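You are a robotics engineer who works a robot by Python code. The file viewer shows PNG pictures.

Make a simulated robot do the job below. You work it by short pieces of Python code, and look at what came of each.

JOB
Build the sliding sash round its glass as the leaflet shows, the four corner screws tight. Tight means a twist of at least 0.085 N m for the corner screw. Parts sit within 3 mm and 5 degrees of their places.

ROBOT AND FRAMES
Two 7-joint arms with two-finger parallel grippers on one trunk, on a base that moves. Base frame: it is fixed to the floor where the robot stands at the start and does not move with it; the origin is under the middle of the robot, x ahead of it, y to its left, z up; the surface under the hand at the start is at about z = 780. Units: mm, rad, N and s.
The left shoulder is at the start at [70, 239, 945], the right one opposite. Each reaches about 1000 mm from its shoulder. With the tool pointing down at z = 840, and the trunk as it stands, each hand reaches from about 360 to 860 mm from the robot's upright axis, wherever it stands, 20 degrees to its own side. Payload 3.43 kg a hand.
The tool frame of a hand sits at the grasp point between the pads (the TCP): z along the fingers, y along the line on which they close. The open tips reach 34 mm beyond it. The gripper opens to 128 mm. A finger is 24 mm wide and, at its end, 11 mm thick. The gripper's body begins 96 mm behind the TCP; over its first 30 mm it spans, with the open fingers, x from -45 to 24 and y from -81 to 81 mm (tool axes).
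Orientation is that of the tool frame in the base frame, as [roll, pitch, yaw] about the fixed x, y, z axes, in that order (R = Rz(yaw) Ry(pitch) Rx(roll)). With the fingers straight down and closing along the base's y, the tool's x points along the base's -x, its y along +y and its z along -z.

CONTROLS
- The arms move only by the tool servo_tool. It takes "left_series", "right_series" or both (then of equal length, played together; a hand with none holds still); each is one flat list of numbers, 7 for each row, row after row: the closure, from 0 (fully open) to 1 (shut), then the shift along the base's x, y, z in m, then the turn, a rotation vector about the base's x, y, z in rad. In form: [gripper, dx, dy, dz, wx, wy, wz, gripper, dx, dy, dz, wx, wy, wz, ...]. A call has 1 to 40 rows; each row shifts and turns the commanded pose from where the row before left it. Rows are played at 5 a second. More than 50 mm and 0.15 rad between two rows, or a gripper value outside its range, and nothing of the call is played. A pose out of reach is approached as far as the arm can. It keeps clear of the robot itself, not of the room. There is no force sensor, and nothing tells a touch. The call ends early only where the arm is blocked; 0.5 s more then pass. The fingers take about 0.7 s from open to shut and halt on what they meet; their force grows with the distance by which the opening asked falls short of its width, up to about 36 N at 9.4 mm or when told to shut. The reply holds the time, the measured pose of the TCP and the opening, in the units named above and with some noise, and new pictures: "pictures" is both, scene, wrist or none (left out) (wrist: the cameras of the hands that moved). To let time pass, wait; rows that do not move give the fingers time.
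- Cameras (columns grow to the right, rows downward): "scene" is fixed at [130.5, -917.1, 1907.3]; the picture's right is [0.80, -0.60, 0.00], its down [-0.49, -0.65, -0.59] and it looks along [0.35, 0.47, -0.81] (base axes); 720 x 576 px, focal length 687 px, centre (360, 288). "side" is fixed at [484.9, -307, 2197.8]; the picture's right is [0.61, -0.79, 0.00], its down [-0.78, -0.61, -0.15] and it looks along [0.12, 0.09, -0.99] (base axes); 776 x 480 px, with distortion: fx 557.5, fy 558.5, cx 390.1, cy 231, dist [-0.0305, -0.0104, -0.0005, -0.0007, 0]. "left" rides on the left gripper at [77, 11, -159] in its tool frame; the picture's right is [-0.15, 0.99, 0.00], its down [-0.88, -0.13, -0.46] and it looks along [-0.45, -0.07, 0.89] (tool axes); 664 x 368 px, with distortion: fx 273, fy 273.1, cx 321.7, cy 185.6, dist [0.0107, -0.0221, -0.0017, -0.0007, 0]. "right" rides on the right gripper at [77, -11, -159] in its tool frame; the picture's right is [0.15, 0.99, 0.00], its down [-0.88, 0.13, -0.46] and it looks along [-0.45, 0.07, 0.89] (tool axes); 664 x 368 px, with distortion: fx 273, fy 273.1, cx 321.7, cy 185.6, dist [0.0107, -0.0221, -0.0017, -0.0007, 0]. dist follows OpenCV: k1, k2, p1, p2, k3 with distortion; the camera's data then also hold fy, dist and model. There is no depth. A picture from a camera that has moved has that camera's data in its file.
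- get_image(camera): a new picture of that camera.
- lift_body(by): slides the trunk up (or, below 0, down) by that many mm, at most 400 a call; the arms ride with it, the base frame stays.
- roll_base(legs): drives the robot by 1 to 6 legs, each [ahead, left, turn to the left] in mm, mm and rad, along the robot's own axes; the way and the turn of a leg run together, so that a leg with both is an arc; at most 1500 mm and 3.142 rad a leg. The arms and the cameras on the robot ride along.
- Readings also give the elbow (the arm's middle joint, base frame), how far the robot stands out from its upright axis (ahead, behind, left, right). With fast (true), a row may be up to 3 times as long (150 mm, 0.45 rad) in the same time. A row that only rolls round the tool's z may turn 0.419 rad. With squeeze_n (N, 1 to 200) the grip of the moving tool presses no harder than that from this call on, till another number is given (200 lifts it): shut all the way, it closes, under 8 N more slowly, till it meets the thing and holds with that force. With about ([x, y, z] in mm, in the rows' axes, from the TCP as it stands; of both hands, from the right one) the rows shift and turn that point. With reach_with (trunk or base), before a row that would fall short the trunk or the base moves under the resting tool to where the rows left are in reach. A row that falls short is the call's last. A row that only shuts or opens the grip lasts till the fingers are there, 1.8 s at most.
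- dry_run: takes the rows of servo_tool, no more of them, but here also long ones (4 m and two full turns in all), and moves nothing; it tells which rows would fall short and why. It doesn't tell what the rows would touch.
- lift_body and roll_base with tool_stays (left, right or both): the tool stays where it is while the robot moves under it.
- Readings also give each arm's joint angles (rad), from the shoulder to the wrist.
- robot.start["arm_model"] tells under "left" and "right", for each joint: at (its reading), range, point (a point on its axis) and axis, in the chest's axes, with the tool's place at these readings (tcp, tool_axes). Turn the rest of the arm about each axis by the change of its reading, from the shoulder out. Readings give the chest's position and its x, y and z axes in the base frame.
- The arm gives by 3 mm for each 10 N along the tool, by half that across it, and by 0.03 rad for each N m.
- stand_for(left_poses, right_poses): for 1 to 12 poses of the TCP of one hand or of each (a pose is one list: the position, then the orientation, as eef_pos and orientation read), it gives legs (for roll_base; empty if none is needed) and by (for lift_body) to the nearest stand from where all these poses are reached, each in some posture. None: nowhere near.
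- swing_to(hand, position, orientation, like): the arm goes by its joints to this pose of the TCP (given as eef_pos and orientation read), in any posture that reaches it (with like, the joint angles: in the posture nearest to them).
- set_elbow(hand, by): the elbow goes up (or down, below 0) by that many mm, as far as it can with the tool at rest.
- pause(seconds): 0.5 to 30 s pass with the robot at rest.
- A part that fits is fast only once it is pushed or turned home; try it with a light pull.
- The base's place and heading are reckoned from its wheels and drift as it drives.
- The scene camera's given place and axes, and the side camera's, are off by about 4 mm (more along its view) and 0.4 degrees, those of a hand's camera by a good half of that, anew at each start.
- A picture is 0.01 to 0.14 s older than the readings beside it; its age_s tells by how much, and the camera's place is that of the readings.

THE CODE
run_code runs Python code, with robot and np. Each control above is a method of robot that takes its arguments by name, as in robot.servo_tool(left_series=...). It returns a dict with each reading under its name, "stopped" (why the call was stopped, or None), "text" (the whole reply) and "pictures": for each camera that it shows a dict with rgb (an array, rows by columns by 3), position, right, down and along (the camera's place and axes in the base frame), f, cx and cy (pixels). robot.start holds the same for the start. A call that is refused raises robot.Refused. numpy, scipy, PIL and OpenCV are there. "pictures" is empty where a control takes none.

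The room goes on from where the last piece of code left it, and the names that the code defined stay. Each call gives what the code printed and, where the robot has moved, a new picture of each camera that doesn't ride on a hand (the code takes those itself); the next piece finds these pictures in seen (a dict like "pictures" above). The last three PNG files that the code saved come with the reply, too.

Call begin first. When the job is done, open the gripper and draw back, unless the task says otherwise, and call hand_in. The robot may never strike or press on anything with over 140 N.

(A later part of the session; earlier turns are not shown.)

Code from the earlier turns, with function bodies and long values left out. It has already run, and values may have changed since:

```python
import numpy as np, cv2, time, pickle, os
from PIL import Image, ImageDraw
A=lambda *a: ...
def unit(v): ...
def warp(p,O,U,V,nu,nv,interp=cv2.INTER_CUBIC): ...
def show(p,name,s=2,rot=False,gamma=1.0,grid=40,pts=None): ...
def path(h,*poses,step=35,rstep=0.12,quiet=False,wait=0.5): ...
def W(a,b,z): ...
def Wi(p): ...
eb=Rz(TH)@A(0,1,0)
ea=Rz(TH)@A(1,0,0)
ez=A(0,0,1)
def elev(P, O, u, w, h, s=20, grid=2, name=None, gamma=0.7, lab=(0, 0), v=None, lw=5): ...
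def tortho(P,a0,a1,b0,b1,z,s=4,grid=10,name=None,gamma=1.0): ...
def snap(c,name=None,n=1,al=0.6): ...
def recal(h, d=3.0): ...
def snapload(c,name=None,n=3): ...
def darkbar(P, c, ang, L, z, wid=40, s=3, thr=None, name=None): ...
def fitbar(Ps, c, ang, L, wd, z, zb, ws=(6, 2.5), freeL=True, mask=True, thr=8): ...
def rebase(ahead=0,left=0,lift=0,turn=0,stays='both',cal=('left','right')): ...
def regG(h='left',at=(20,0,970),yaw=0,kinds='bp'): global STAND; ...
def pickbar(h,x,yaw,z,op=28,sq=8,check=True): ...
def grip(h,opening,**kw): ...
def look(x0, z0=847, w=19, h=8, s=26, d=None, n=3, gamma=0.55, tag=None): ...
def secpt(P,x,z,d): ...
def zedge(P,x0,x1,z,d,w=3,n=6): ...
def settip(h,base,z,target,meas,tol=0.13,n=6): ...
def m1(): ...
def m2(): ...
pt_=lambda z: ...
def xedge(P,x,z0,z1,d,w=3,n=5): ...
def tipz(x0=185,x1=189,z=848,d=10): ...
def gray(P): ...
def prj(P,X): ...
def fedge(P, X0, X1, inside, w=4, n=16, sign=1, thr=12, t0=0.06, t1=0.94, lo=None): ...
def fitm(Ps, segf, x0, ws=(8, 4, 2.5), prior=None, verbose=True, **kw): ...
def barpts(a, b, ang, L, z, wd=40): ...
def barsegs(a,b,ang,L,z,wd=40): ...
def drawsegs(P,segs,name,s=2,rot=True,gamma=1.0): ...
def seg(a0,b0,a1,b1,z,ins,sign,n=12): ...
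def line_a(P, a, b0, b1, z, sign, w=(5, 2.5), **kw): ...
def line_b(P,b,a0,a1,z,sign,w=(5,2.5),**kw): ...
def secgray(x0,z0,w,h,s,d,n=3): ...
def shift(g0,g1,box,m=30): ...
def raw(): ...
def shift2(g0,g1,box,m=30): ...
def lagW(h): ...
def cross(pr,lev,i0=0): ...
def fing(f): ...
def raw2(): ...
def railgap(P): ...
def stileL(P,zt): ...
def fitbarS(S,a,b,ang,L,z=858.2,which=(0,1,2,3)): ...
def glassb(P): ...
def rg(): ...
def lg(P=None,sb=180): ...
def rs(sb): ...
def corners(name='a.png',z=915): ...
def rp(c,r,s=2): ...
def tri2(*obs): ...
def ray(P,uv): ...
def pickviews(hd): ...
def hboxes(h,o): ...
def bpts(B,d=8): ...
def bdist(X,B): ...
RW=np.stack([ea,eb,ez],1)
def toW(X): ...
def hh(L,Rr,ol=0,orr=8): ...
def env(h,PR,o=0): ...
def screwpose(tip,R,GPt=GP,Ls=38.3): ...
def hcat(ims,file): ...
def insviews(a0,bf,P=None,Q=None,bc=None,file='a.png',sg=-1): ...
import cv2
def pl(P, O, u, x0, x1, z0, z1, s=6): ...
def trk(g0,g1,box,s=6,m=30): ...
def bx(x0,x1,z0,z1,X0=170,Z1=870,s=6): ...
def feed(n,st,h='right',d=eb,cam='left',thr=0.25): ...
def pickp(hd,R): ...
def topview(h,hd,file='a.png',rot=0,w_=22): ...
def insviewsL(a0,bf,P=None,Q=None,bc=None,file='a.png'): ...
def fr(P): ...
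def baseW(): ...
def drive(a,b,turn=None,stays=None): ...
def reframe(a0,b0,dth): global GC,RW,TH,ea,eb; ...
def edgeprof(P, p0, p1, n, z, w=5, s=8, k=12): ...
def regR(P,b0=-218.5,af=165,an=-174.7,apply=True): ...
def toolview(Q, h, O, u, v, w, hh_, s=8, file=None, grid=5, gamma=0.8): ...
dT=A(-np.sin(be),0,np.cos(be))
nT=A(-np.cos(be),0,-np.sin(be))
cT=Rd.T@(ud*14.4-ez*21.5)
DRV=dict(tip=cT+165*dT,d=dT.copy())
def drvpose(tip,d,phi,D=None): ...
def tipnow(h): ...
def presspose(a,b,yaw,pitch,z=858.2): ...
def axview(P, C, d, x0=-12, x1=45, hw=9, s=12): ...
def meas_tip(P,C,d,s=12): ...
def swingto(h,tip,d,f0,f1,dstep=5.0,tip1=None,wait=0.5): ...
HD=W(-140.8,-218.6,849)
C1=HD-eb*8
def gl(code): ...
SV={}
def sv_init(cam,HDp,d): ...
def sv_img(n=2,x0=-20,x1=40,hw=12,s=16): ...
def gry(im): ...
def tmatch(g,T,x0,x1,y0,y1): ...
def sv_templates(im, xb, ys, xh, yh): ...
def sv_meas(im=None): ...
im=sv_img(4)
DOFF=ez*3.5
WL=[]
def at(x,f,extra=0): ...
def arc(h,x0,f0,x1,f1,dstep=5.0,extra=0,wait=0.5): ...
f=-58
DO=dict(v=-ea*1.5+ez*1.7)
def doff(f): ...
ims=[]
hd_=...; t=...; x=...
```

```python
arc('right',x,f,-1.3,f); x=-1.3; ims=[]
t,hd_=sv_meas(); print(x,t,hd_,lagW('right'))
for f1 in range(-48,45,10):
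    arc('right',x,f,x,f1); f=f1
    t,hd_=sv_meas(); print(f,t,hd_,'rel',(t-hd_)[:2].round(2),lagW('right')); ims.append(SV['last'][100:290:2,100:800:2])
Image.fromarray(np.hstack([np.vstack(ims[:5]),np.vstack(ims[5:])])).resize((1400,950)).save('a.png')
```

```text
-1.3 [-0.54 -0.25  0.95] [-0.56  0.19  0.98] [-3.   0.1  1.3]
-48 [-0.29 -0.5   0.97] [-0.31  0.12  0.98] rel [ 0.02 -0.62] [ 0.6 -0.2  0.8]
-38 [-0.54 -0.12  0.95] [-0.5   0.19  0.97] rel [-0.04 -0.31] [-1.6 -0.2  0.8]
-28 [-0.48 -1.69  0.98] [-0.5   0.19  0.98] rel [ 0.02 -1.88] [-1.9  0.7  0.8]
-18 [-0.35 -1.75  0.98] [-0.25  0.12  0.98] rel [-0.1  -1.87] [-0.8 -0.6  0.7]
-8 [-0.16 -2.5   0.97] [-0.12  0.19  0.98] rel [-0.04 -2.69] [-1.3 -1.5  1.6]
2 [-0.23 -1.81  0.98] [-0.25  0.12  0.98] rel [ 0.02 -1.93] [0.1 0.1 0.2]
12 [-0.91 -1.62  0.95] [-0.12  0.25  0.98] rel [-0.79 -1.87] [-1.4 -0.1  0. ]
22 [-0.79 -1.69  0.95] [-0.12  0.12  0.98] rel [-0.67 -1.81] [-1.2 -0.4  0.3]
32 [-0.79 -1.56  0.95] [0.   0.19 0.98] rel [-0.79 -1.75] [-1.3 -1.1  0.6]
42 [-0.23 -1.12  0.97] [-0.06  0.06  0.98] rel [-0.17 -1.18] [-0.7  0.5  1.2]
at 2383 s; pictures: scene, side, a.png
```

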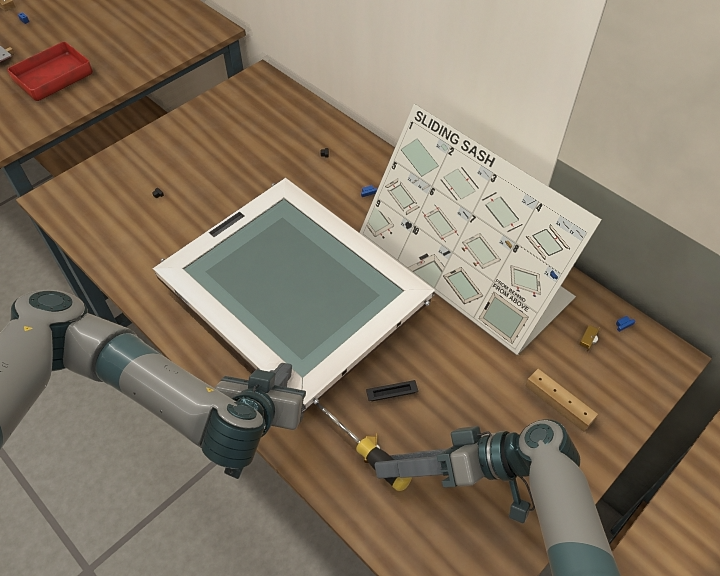

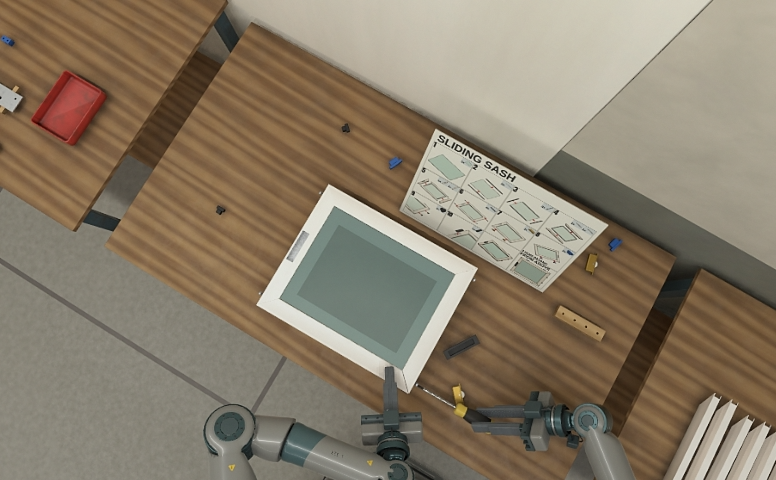

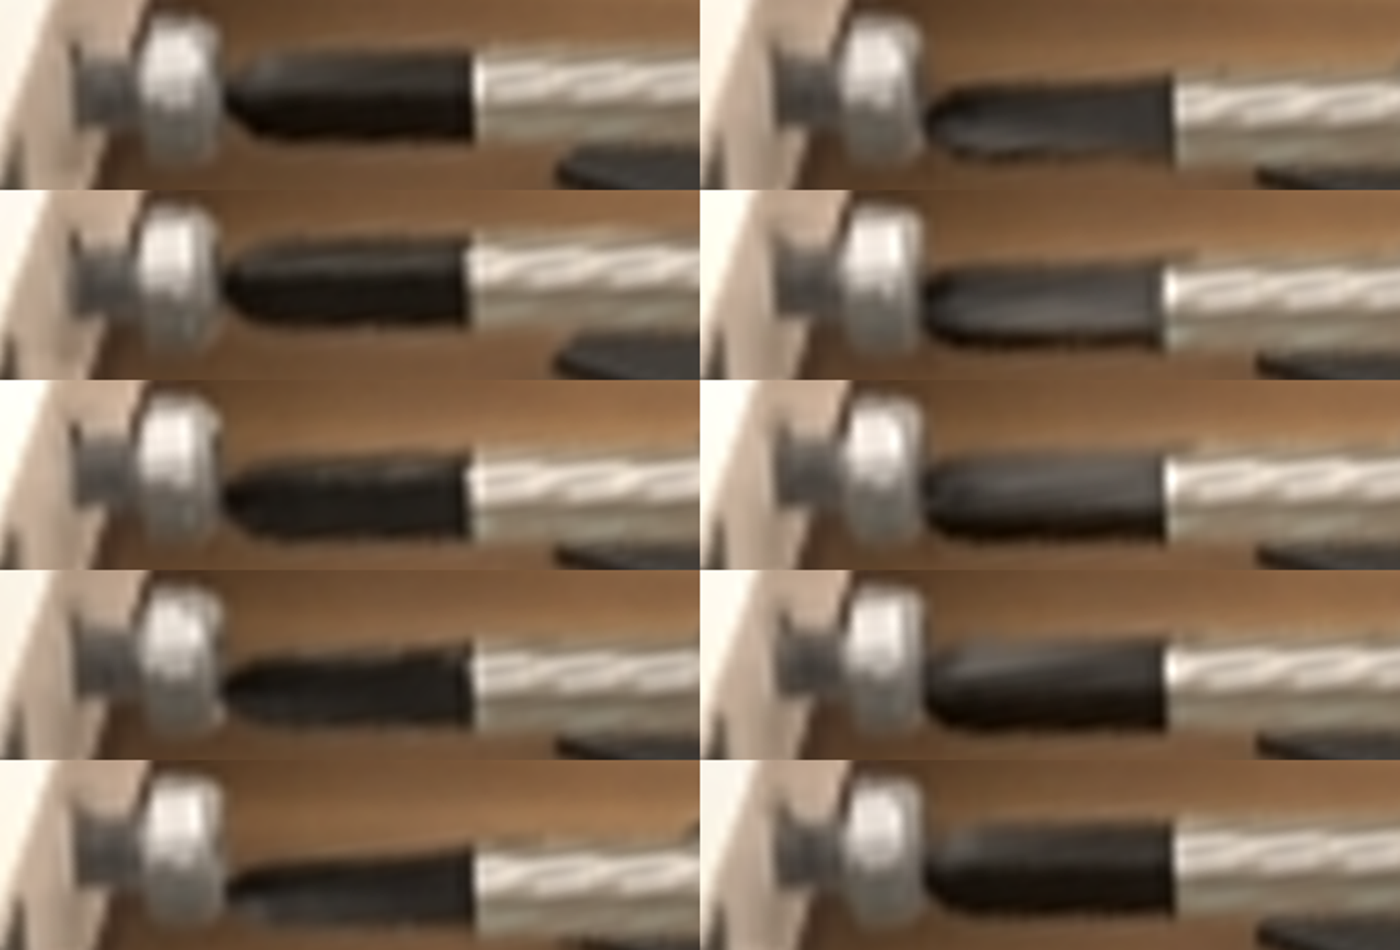

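```python
arc('right',x,f,4,f); x=4; ims=[]; QS=[]
for f1 in (42,0,-30,-58):
    if f1!=f: arc('right',x,f,x,f1)
    f=f1; Q=snap('right','r',n=4); t,hd_=sv_meas(); QS.append((f,Q,t-hd_)); print(f,t,hd_,Wi(tipnow('right'))-Wi(HD))
    ims.append(np.array(elev(Q,W(-125,-209.6,849),ea,70,16,9,grid=5,lab=(-125,849),gamma=0.9)))
Image.fromarray(np.vstack(ims)).save('a.png')
```

```text
42 [ 5.21 -2.06  0.97] [-0.06  0.12  0.98] [-0.633 -3.331  2.174]
0 [ 4.9  -2.38  0.97] [-0.25  0.12  0.98] [-1.235 -3.859  0.242]
-30 [ 4.15 -1.12  0.99] [-0.25  0.19  0.98] [-1.332 -3.082  0.752]
-58 [ 5.65 -0.12  0.96] [-0.25  0.19  0.98] [-2.445 -4.947  2.438]
at 2391 s; pictures: scene, side, a.png
```

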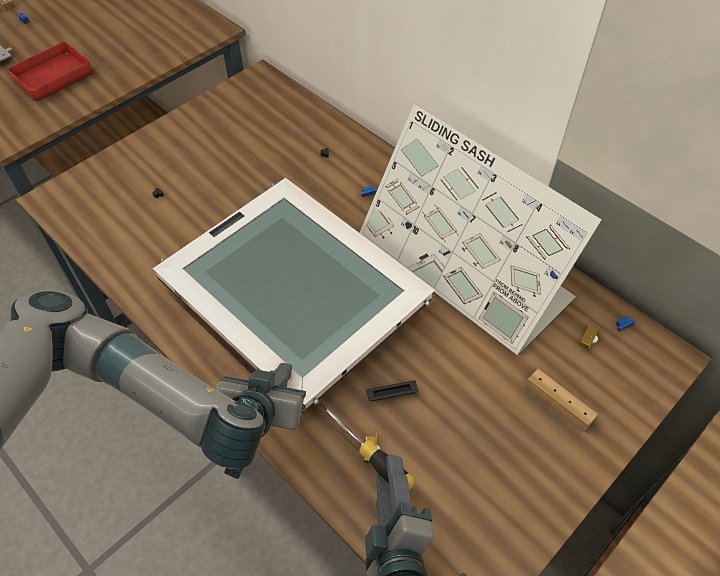

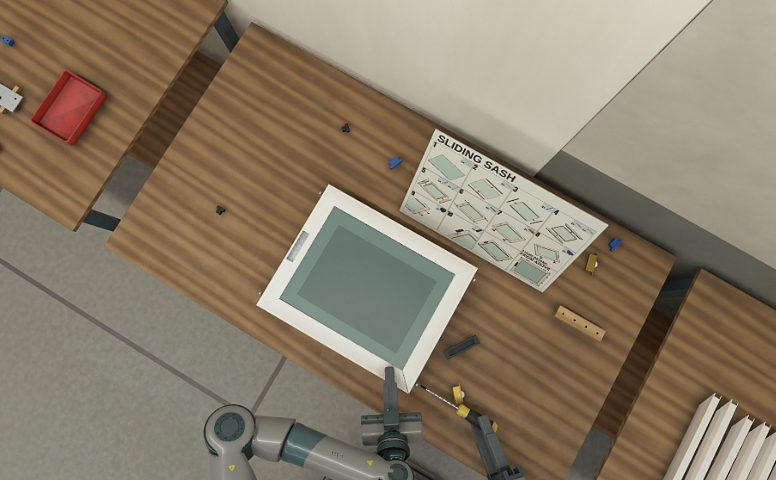

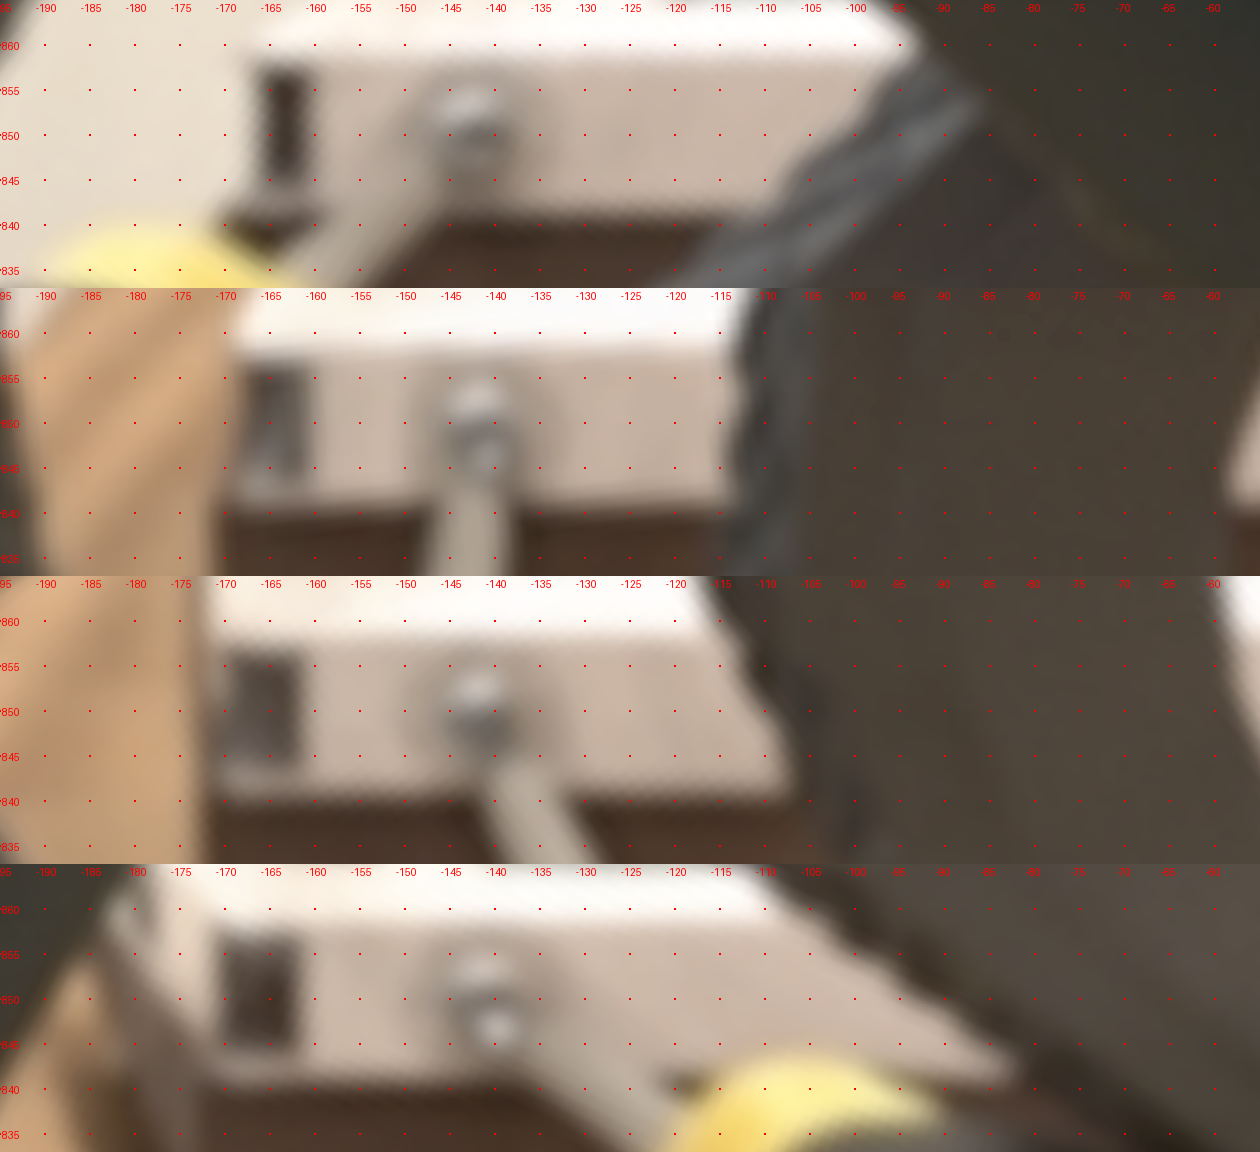

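```python
def camRc(Q): return np.stack([Q['right'],Q['down'],Q['along']]).astype(float)
def edge1(prof,s,sign,x0):
    d=sign*np.gradient(cv2.GaussianBlur(prof[None].astype(np.float32),(0,0),0.5*s)[0]); i=d.argmax()
    lo=max(0,i-int(2.5*s)); hi=min(len(d),i+int(2.5*s)+1); ww=np.clip(d[lo:hi]-0.35*d[i],0,None)
    return x0+(np.arange(lo,hi)@ww/ww.sum())/s,float(d[i]*s)
def face_meas(Q,ah,bf,f,sg,s=8):
    # ah: hole a; bf: face b; sg: +1 far corner, -1 near corner. returns where the hole seems to be (a,z)
    def im(a0,a1,z0,z1): return warp(Q,W(a0,bf,z0),sg*ea/s,ez/s,int(abs(a1-a0)*s),int((z1-z0)*s)).astype(float).mean(2)
    e,ce=edge1(im(ah+sg*13,ah+sg*25,848,855).mean(0),s,-1,13)
    zs=[]
    for o in (-17,9):
        g=im(ah+sg*o,ah+sg*(o+8),834,865).mean(1)
        zb,cb=edge1(g[:13*s],s,1,834); zt,ct=edge1(g[18*s:],s,1,852); zs.append((zb,cb,zt,ct))
    zs=np.array(zs); k=zs[:,1].argmax(); zb=zs[k,0]; zt=np.average(zs[:,2],weights=zs[:,3])
    return A(ah+sg*(e-19.2),zb,zt),ce,zs
tC=np.mean([camRc(Q)@(Q['meas'][0]+Q['meas'][1]@DRV['tip']-Q['position']) for _,Q,_ in QS],0); print(tC)
for f_,Q,rel in QS:
    m,ce,zs=face_meas(Q,-141.8,-209.6,f_,-1); T=Wi(Q['position']+camRc(Q).T@tC)
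    dT_=A(T[0]-m[0],T[2]-(m[1]+m[2])/2); print(f_,m.round(2),round(ce),zs.round(1).tolist(),'tip-head',dT_.round(2),'v',round(dT_@A(.444,.896),2),'side',rel[1].round(2))
```

```text
[-18.918  32.539 357.658]
42 [-141.44  841.48  858.82] 33 [[841.5, 33.5, 858.8, 21.2], [835.9, 10.0, 858.8, 18.5]] tip-head [-0.51  0.8 ] v 0.49 side -2.18
0 [-141.24  841.05  858.37] 25 [[841.1, 31.6, 858.4, 22.9], [841.1, 32.5, 858.3, 19.4]] tip-head [-0.82  0.18] v -0.2 side -2.5
-30 [-142.13  840.94  858.33] 32 [[841.3, 28.9, 858.4, 23.0], [840.9, 33.0, 858.3, 20.6]] tip-head [0.14 0.44] v 0.45 side -1.31
-58 [-142.44  841.21  858.46] 34 [[836.7, 13.9, 858.4, 21.4], [841.2, 35.8, 858.5, 20.8]] tip-head [0.21 0.67] v 0.7 side -0.31
at 2391 s; pictures: none, as the robot has not moved
```

```python
for f1 in (-68,-45,-15,15,35,58,25,-5,-40,-66):
    arc('right',x,f,x,f1); f=f1
    Q=snap('right','r',n=4); t,hd_=sv_meas(sv_img(3)); QS.append((f,Q,t-hd_))
rows=[];y=[]
for f_,Q,rel in QS:
    m,ce,zs=face_meas(Q,-141.8,-209.6,f_,-1); T=Wi(Q['position']+camRc(Q).T@tC)
    dT_=A(T[0]-m[0],T[2]-(m[1]+m[2])/2); r=rel[1]-dT_@A(.444,.896)
    print(f_,m.round(2),'tip-head',dT_.round(2),'side',rel[1].round(2),'res',round(r,2))
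    rows.append([np.cos(np.radians(f_-26.4)),np.sin(np.radians(26.4-f_)),1]); y.append(r)
rows=np.array(rows);y=np.array(y)
c=np.linalg.lstsq(rows,y,rcond=None)[0]; print(c,(rows@c-y).std(),np.sqrt(np.diag(np.linalg.inv(rows.T@rows)))*(rows@c-y).std())
c2=np.linalg.lstsq(rows[:,:2],y,rcond=None)[0]; print(c2,(rows[:,:2]@c2-y).std())
```

```text
42 [-141.44  841.48  858.82] tip-head [-0.51  0.8 ] side -2.18 res -2.67
0 [-141.24  841.05  858.37] tip-head [-0.82  0.18] side -2.5 res -2.3
-30 [-142.13  840.94  858.33] tip-head [0.14 0.44] side -1.31 res -1.76
-58 [-142.44  841.21  858.46] tip-head [0.21 0.67] side -0.31 res -1.01
-68 [-143.11  841.38  858.72] tip-head [ 2.32 -0.39] side -0.07 res -0.76
-45 [-143.35  840.87  858.21] tip-head [2.63 0.39] side 0.0 res -1.52
-15 [-140.09  840.4   857.47] tip-head [1.73 0.33] side -1.38 res -2.45
15 [-141.53  841.53  858.73] tip-head [-0.67  0.75] side -2.75 res -3.12
35 [-141.1   841.15  858.56] tip-head [-1.4   0.89] side -3.31 res -3.49
58 [-141.69  840.61  858.02] tip-head [-0.19  1.19] side -2.26 res -3.24
25 [-141.41  841.39  858.53] tip-head [-0.03  1.39] side -2.31 res -3.55
-5 [-140.74  841.03  858.28] tip-head [-0.75  0.43] side -3.0 res -3.05
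-40 [-142.45  841.13  858.48] tip-head [ 1.04 -0.23] side -1.56 res -1.82
-66 [-141.82  840.63  857.92] tip-head [0.49 1.04] side 0.25 res -0.9
[-1.856  0.433 -1.331] 0.2679839718484209 [0.315 0.238 0.299]
[-3.183 -0.514] 0.4093823586718652
at 2412 s; pictures: scene, side
```

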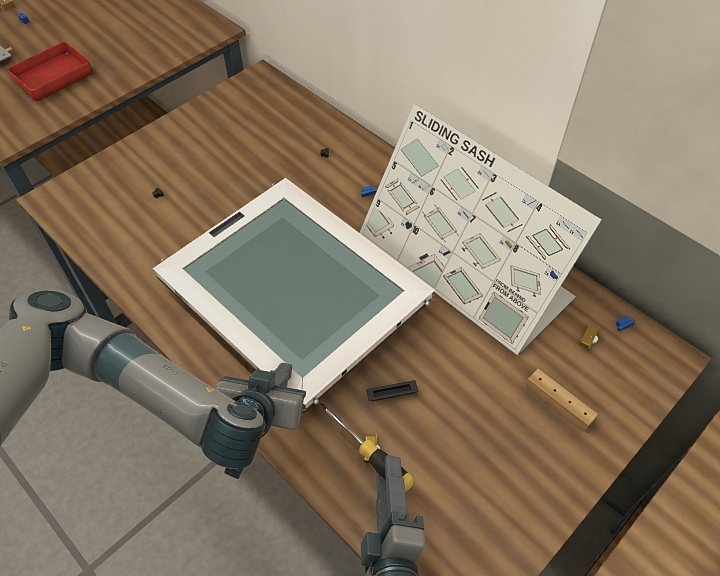

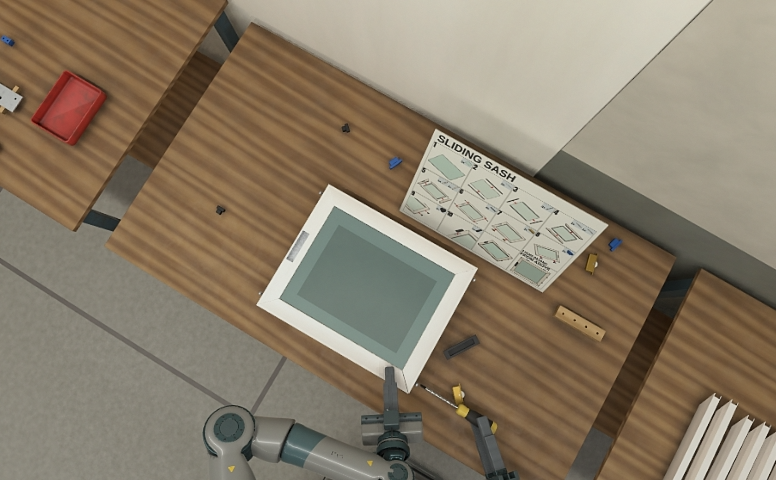

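```python
lT=np.cross(dT,nT)
Q=QS[0][1]; Rct=camRc(Q)@Q['meas'][1]
CAL=dict(tC=tC+Rct@(-1.86*nT+0.43*lT),w=A(-0.5,-1.23),ah=-141.8,bf=-209.6,sg=-1,own='right')
def own_meas(Q=None):
    Q=Q or snap(CAL['own'],CAL['own'][0],n=3)
    m,ce,zs=face_meas(Q,CAL['ah'],CAL['bf'],0,CAL['sg']); T=Wi(Q['position']+camRc(Q).T@CAL['tC'])
    return A(T[0]-m[0],T[2]-(m[1]+m[2])/2)+CAL['w']
def fuse(o,rel):
    v=(RW.T@SV['v'])[[0,2]]; v=v/np.linalg.norm(v); return o+0.75*v*(rel-o@v)
rows=[];y=[]
for f_,Q,rel in QS:
    e=fuse(own_meas(Q),rel[1])-A(0,0.010*f_); s_,c_=np.sin(np.radians(f_)),np.cos(np.radians(f_))
    rows+=[[1,0,s_,c_],[0,1,c_,-s_]]; y+=list(e)
rows=np.array(rows);y=np.array(y); c=np.linalg.lstsq(rows,y,rcond=None)[0]; print(c,(rows@c-y).reshape(-1,2).std(0))
DRV['tip']=DRV['tip']+c[2]*nT+c[3]*lT; DRV['d']=unit(cT*0+DRV['tip']-cT)
DO['v']=DO['v']-ea*c[0]-ez*c[1]
def doff(f): return DO['v']
print(DRV,RW.T@DO['v'],np.degrees(np.arctan2(-DRV['d'][0],DRV['d'][2])))
def both(show_=True):
    o=own_meas(); t,hd_=sv_meas(); e=fuse(o,t[1]-hd_[1])
    if show_: print('  own',o.round(1),'side v %.1f'%(t[1]-hd_[1]),'-> err',e.round(1),'depth %.2f'%(t[0]-hd_[0]),'head %.2f'%hd_[0])
    return e,t[0]-hd_[0],hd_[0]
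arc('right',x,f,3,-50); x=3; f=-50; EX=np.zeros(3)
for i in range(3):
    e,dp,hx=both()
    if np.hypot(*e)<0.5: break
    EX=EX-ea*e[0]-ez*e[1]; x-=0.6; arc('right',x,f,x,f,extra=EX)
ims=[]
for x1 in (0.5,-0.5,-1.5,-2.5,-3.5):
    arc('right',x,f,x1,f,extra=EX); x=x1; print(x); e,dp,hx=both(); ims.append(SV['last'][100:290,100:800])
    if dp+hx-x>1.8: break
Image.fromarray(np.vstack(ims)).save('a.png')
```

```text
[-0.337  0.393 -3.108  0.359] [0.874 0.39 ]
{'tip': array([-116.23 ,   -0.359,  141.81 ]), 'd': array([-0.716, -0.002,  0.698])} [-1.163 -0.     1.307] 45.715294354366776
  own [ 0.5 -0.5] side v -0.3 -> err [ 0.5 -0.6] depth 4.15 head -0.50
  own [ 0.3 -0.4] side v -0.2 -> err [ 0.3 -0.4] depth 3.59 head -0.50
0.5
  own [ 0.2 -0.1] side v -0.1 -> err [ 0.1 -0.2] depth 1.52 head -0.50
-0.5
  own [0.  0.1] side v 0.1 -> err [0.  0.1] depth 0.46 head -0.50
-1.5
  own [0.2 0.2] side v 0.2 -> err [0.2 0.2] depth -0.85 head -0.50
-2.5
  own [-0.5  0.3] side v -0.1 -> err [-0.5  0.2] depth -1.48 head -0.50
-3.5
  own [-0.7  0.1] side v -0.2 -> err [-0.7  0.1] depth -1.92 head -0.62
at 2420 s; pictures: scene, side, a.png
```

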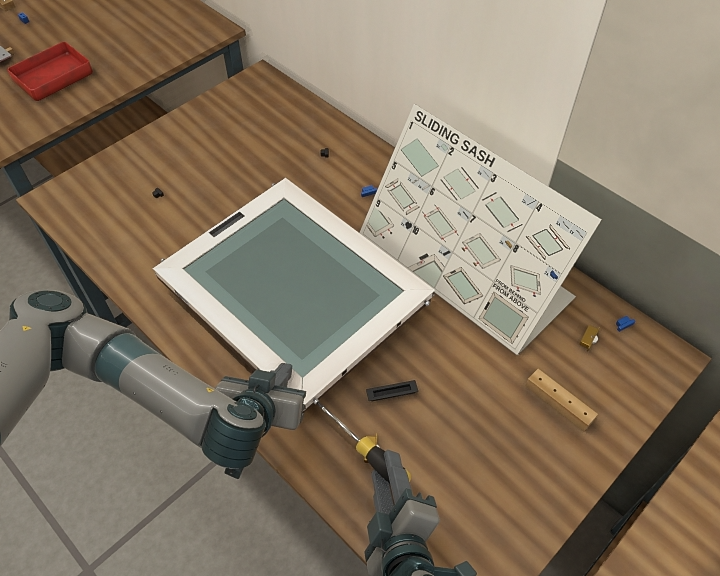

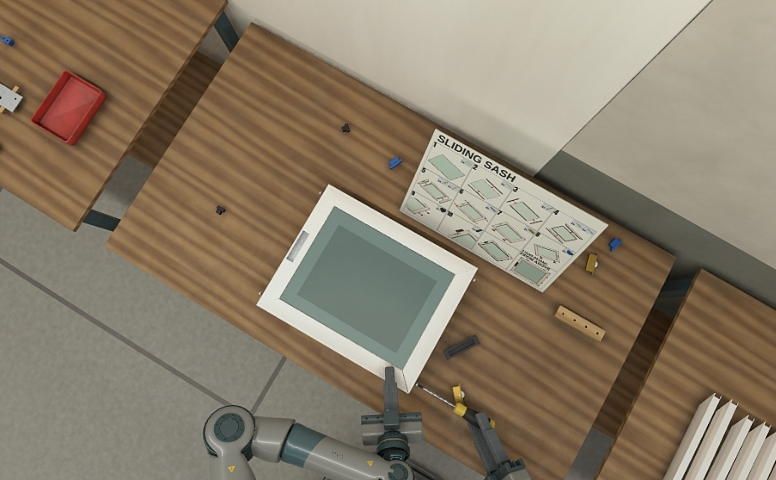

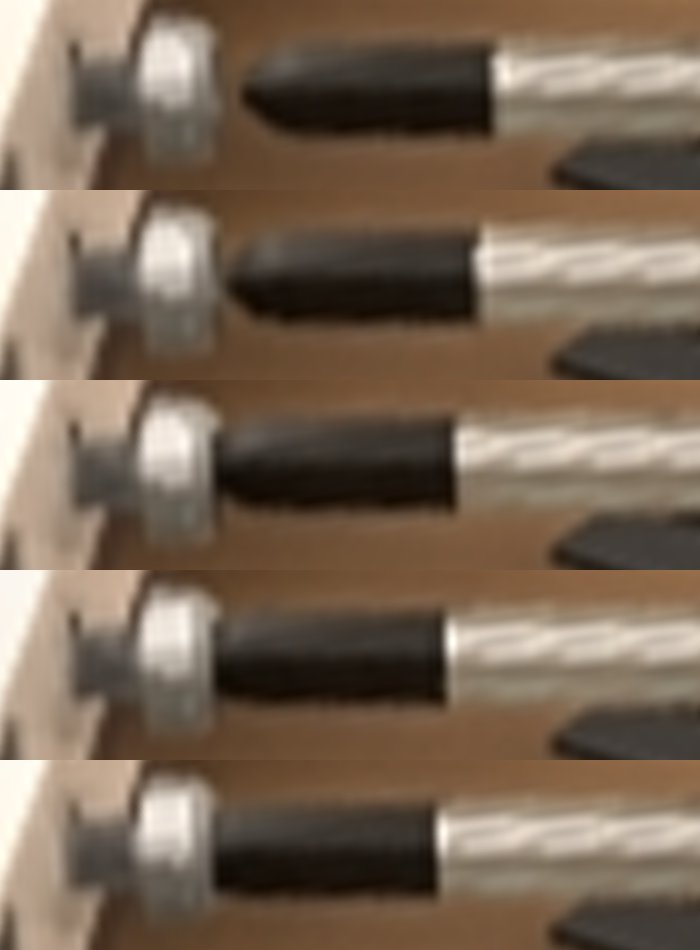

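```python
SV['Tf']=gry(SV['last'])[30:350,30:150].copy(); SV['xf']=30; SV['yf']=30
def frm():
    x_,y_,r=tmatch(gry(SV['last']),SV['Tf'],0,230,0,384); return A((x_-SV['xf'])/16,-(y_-SV['yf'])/16,r).round(2)
def both(show_=True):
    o=own_meas(); t,hd_=sv_meas(); e=fuse(o,t[1]-hd_[1]); fm=frm()
    if show_: print('  own',o.round(1),'v %.1f'%(t[1]-hd_[1]),'err',e.round(1),'depth %.2f'%(t[0]-hd_[0]),'head %.2f'%hd_[0],'gap %.2f'%(hd_[0]-fm[0]),'frame',fm)
    return e,t[0]-hd_[0],hd_[0],hd_[0]-fm[0]
ims=[]; both()
for f1 in range(-40,55,10):
    arc('right',x,f,-4.0,f1,extra=EX); x=-4.0; f=f1; print(f,end=''); both(); ims.append(SV['last'][100:290:2,100:800:2])
Image.fromarray(np.hstack([np.vstack(ims[:5]),np.vstack(ims[5:])])).resize((1400,950)).save('a.png')
```

```text
own [-0.7  0.2] v -0.2 err [-0.7  0.1] depth -1.92 head -0.62 gap -0.62 frame [0. 0. 1.]
-40  own [-0.9  0.3] v -0.4 err [-1.   0.1] depth -2.11 head -0.62 gap -0.56 frame [-0.06  0.    1.  ]
-30  own [-0.8  0.3] v -0.4 err [-0.9  0.1] depth -2.17 head -0.62 gap -0.56 frame [-0.06 -0.06  1.  ]
-20  own [-0.7  0.5] v -0.4 err [-0.9  0.1] depth -2.29 head -0.69 gap -0.63 frame [-0.06 -0.06  1.  ]
-10  own [-0.5  0.5] v -0.4 err [-0.7  0.1] depth -2.16 head -0.88 gap -0.69 frame [-0.19 -0.06  1.  ]
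0  own [-0.3  0.6] v -0.3 err [-0.5  0.1] depth -2.17 head -0.81 gap -0.69 frame [-0.12 -0.06  1.  ]
10  own [0.  0.6] v -0.4 err [-0.3 -0. ] depth -2.10 head -1.00 gap -0.81 frame [-0.19 -0.06  1.  ]
20  own [0.3 0.6] v -0.4 err [-0.  -0.1] depth -2.22 head -0.88 gap -0.76 frame [-0.12 -0.06  1.  ]
30  own [0.7 0.8] v -0.2 err [ 0.3 -0.1] depth -3.04 head -0.62 gap -0.87 frame [ 0.25 -0.19  1.  ]
40  own [1.  0.6] v -0.3 err [ 0.6 -0.3] depth -3.03 head -0.38 gap -0.94 frame [ 0.56 -0.19  1.  ]
50  own [1.3 0.4] v -0.4 err [ 0.8 -0.5] depth -3.10 head -0.56 gap -0.87 frame [ 0.31 -0.12  1.  ]
at 2433 s; pictures: scene, side, a.png
```

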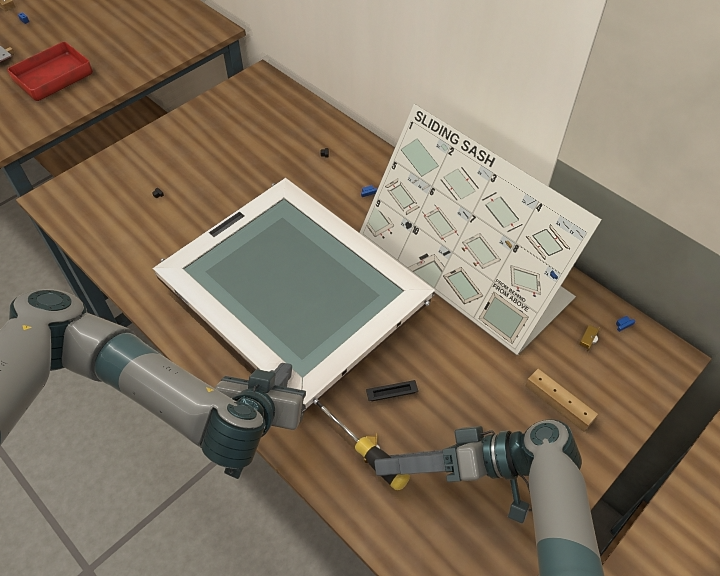

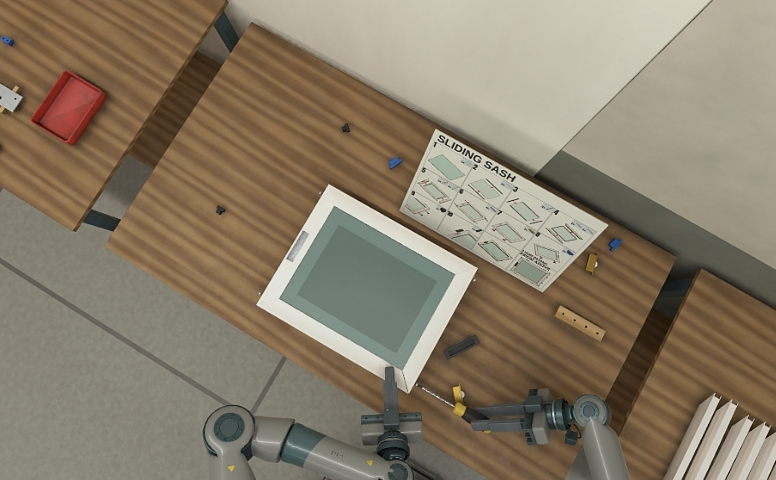

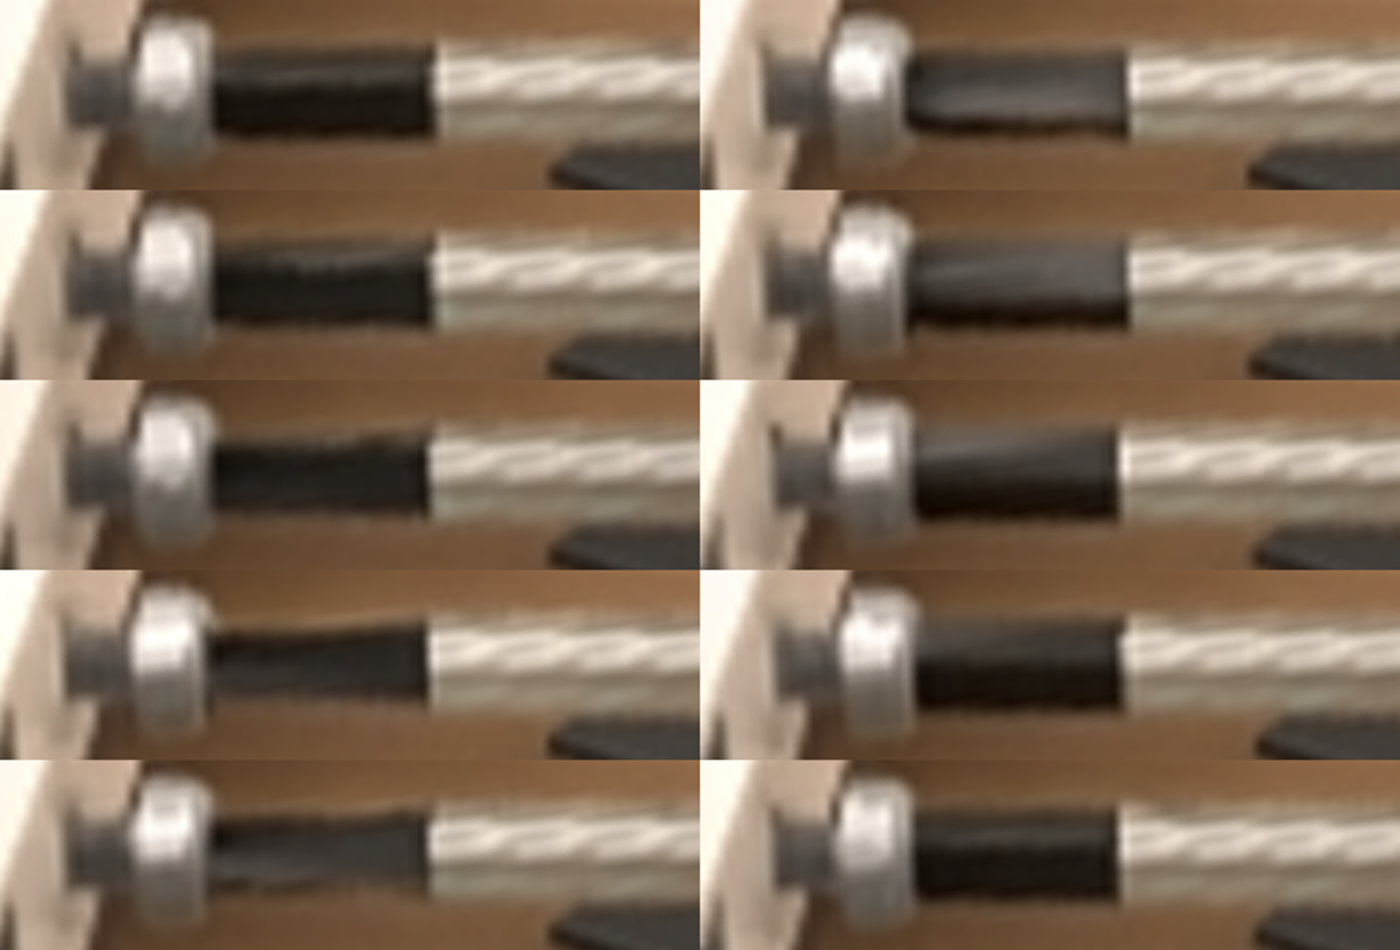

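```python
import time
CAL['tC']=CAL['tC']+Rct@(-1.1*nT+0.2*lT); CAL['w']=CAL['w']+A(-0.1,0.6); CAL['vb']=-0.35
def both(show_=True,tag=''):
    o=own_meas(); t,hd_=sv_meas(); vv=t[1]-hd_[1]-CAL['vb']; e=fuse(o,vv); fm=frm()
    if show_: print(tag,' own',o.round(1),'v %.1f'%vv,'depth %.2f'%(t[0]-hd_[0]),'head %.2f'%hd_[0],'gap %.2f'%(hd_[0]-fm[0]),'frame',fm,'q %.2f %.2f'%(t[2],hd_[2]))
    return e,t[0]-hd_[0],hd_[0],hd_[0]-fm[0]
S=dict(x=x,f=f,EX=EX.copy(),hx=-0.56,h='right',EX0=EX.copy(),n=0)
def mv(x1,f1,dstep=5.0):
    arc(S['h'],S['x'],S['f'],x1,f1,extra=S['EX'],dstep=dstep); S['x']=x1; S['f']=f1
def enter(f0,push=4.2,verbose=False):
    hx=S['hx']
    mv(hx+1.0,S['f']); S['EX']=S['EX0'].copy(); mv(hx+1.5,f0,dstep=6.5)
    for i in range(5):
        e,dp,hx,gap=both(verbose,'aim')
        if np.hypot(*e)<0.6: break
        S['EX']=S['EX']-0.9*(ea*e[0]+ez*e[1]); mv(S['x']+(0.5 if i%2 else -0.5)+(1.5 if dp<0.5 else 0),f0)
    else: print('aim failed',e); return False
    S['EX0']=0.6*S['EX0']+0.4*S['EX']
    mv(hx-2.0,f0); e,dp,hx,gap=both(verbose,'in')
    if dp>-0.5 and np.hypot(*e)>1.0: print('on the rim',e,dp); return False
    mv(hx-push,f0); e,dp,hx,gap=both(True,'%d in %d'%(S['n'],f0)); S['hx']=hx
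    return dp<-1.0
def stroke(fs,push=4.2,dstep=4.0):
    out=[]
    for f1 in fs:
        mv(S['hx']-push,f1,dstep=dstep); e,dp,hx,gap=both(True,'%d turn %d'%(S['n'],f1)); out.append((dp,gap)); S['hx']=0.5*(S['hx']+hx)
        if dp>-1.0: print('tip out'); return out,False
    S['n']+=1; return out,True
t0=time.time(); ims=[]
for c_ in range(3):
    if not enter(-43,verbose=(c_==0)): break
    ims.append(SV['last'][60:330,:700])
    o,ok=stroke((-12,19,50)); ims.append(SV['last'][60:330,:700])
    if not ok: break
print(time.time()-t0)
Image.fromarray(np.vstack([np.hstack(ims[i:i+2]) for i in range(0,len(ims)-1,2)]) if len(ims)>1 else SV['last']).save('a.png')
```

```text
aim  own [0.8 0.5] v 0.5 depth 2.65 head -0.56 gap -0.81 frame [ 0.25 -0.06  1.  ] q 0.96 0.96
aim  own [ 0.5 -0.3] v -0.5 depth 2.02 head -0.56 gap -0.81 frame [ 0.25 -0.06  1.  ] q 0.96 0.96
aim  own [-0.2  0.9] v 0.3 depth 2.21 head -0.56 gap -0.81 frame [ 0.25 -0.06  1.  ] q 0.95 0.96
aim  own [ 0.4 -0.1] v -0.3 depth 2.46 head -0.56 gap -0.81 frame [ 0.25 -0.06  1.  ] q 0.96 0.96
in  own [ 0.5 -0.3] v -0.4 depth -0.92 head -0.56 gap -0.81 frame [ 0.25 -0.06  1.  ] q 0.97 0.96
0 in -43  own [-0.2 -0. ] v -0.3 depth -1.48 head -1.06 gap -0.87 frame [-0.19 -0.06  1.  ] q 0.96 0.94
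0 turn -12  own [-0.6  0.6] v -0.1 depth -3.17 head -1.12 gap -1.00 frame [-0.12 -0.06  1.  ] q 0.98 0.92
0 turn 19  own [0.  0.8] v -0.0 depth -3.10 head -1.19 gap -1.25 frame [ 0.06 -0.12  0.99] q 0.95 0.91
0 turn 50  own [0.3 0.4] v -0.0 depth -3.10 head -1.31 gap -1.43 frame [ 0.12 -0.19  0.99] q 0.97 0.90
1 in -43  own [-0.6  0.5] v -0.1 depth -1.72 head -1.88 gap -1.44 frame [-0.44 -0.12  0.99] q 0.97 0.90
1 turn -12  own [-0.6  1.1] v -0.1 depth -3.04 head -2.12 gap -2.06 frame [-0.06 -0.12  0.98] q 0.97 0.89
1 turn 19  own [0.2 0.9] v -0.1 depth -3.23 head -2.12 gap -2.12 frame [ 0.   -0.19  0.98] q 0.94 0.89
1 turn 50  own [0.7 0.8] v -0.2 depth -3.04 head -2.31 gap -2.31 frame [ 0.   -0.19  0.98] q 0.96 0.88
2 in -43  own [-0.7  0.4] v -0.2 depth -1.60 head -2.56 gap -2.25 frame [-0.31 -0.12  0.98] q 0.97 0.90
2 turn -12  own [-0.8  1.4] v -0.2 depth -2.97 head -2.44 gap -2.44 frame [ 0.   -0.12  0.98] q 0.97 0.87
2 turn 19  own [0.1 1.3] v -0.1 depth -3.35 head -2.56 gap -2.37 frame [-0.19 -0.19  0.98] q 0.94 0.88
2 turn 50  own [0.8 0.9] v -0.3 depth -3.35 head -2.56 gap -2.50 frame [-0.06 -0.25  0.97] q 0.97 0.88
187.4529218673706
at 2484 s; pictures: scene, side, a.png
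```

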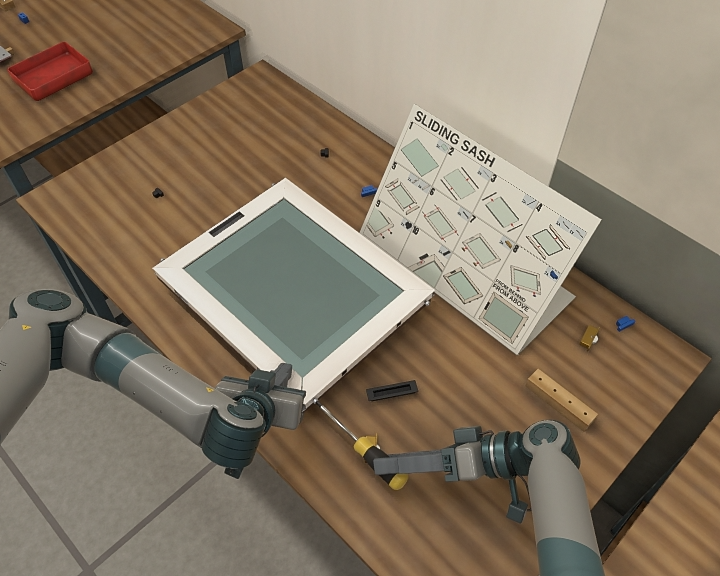

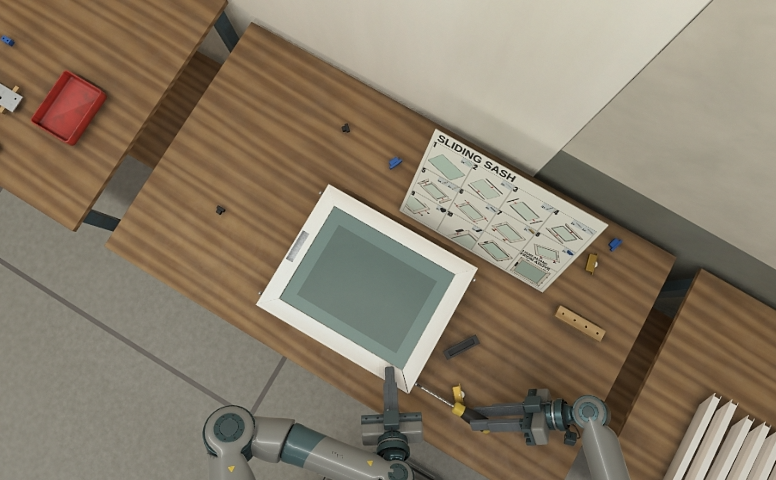

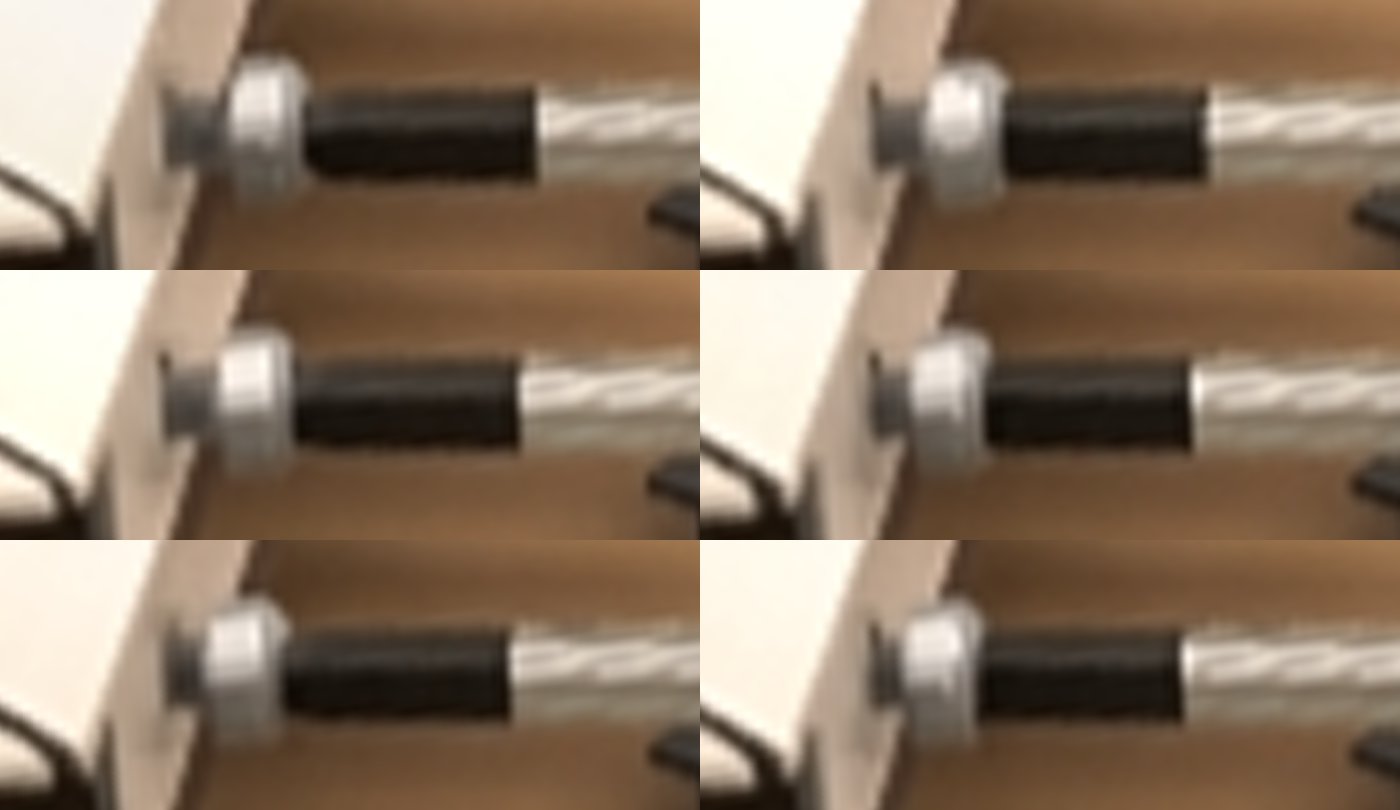

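```python
def cmpcorner(a0,a1,b0,b1,file='a.png',s=8):
    Pn=snap(SV['cam'],SV['cam'][0],n=3); Pf=dict(SV['P']); Pf['rgb']=Pn['rgb']
    hcat([tortho(P_,a0,a1,b0,b1,858.2,s=s,grid=10,gamma=1.5) for P_ in (SV['P'],Pf)],file); return Pf
Pf=cmpcorner(-185,-115,-225,-145); show(Pf,'b.png',rot=True)
```

```text
at 2484 s; pictures: a.png, b.png
```

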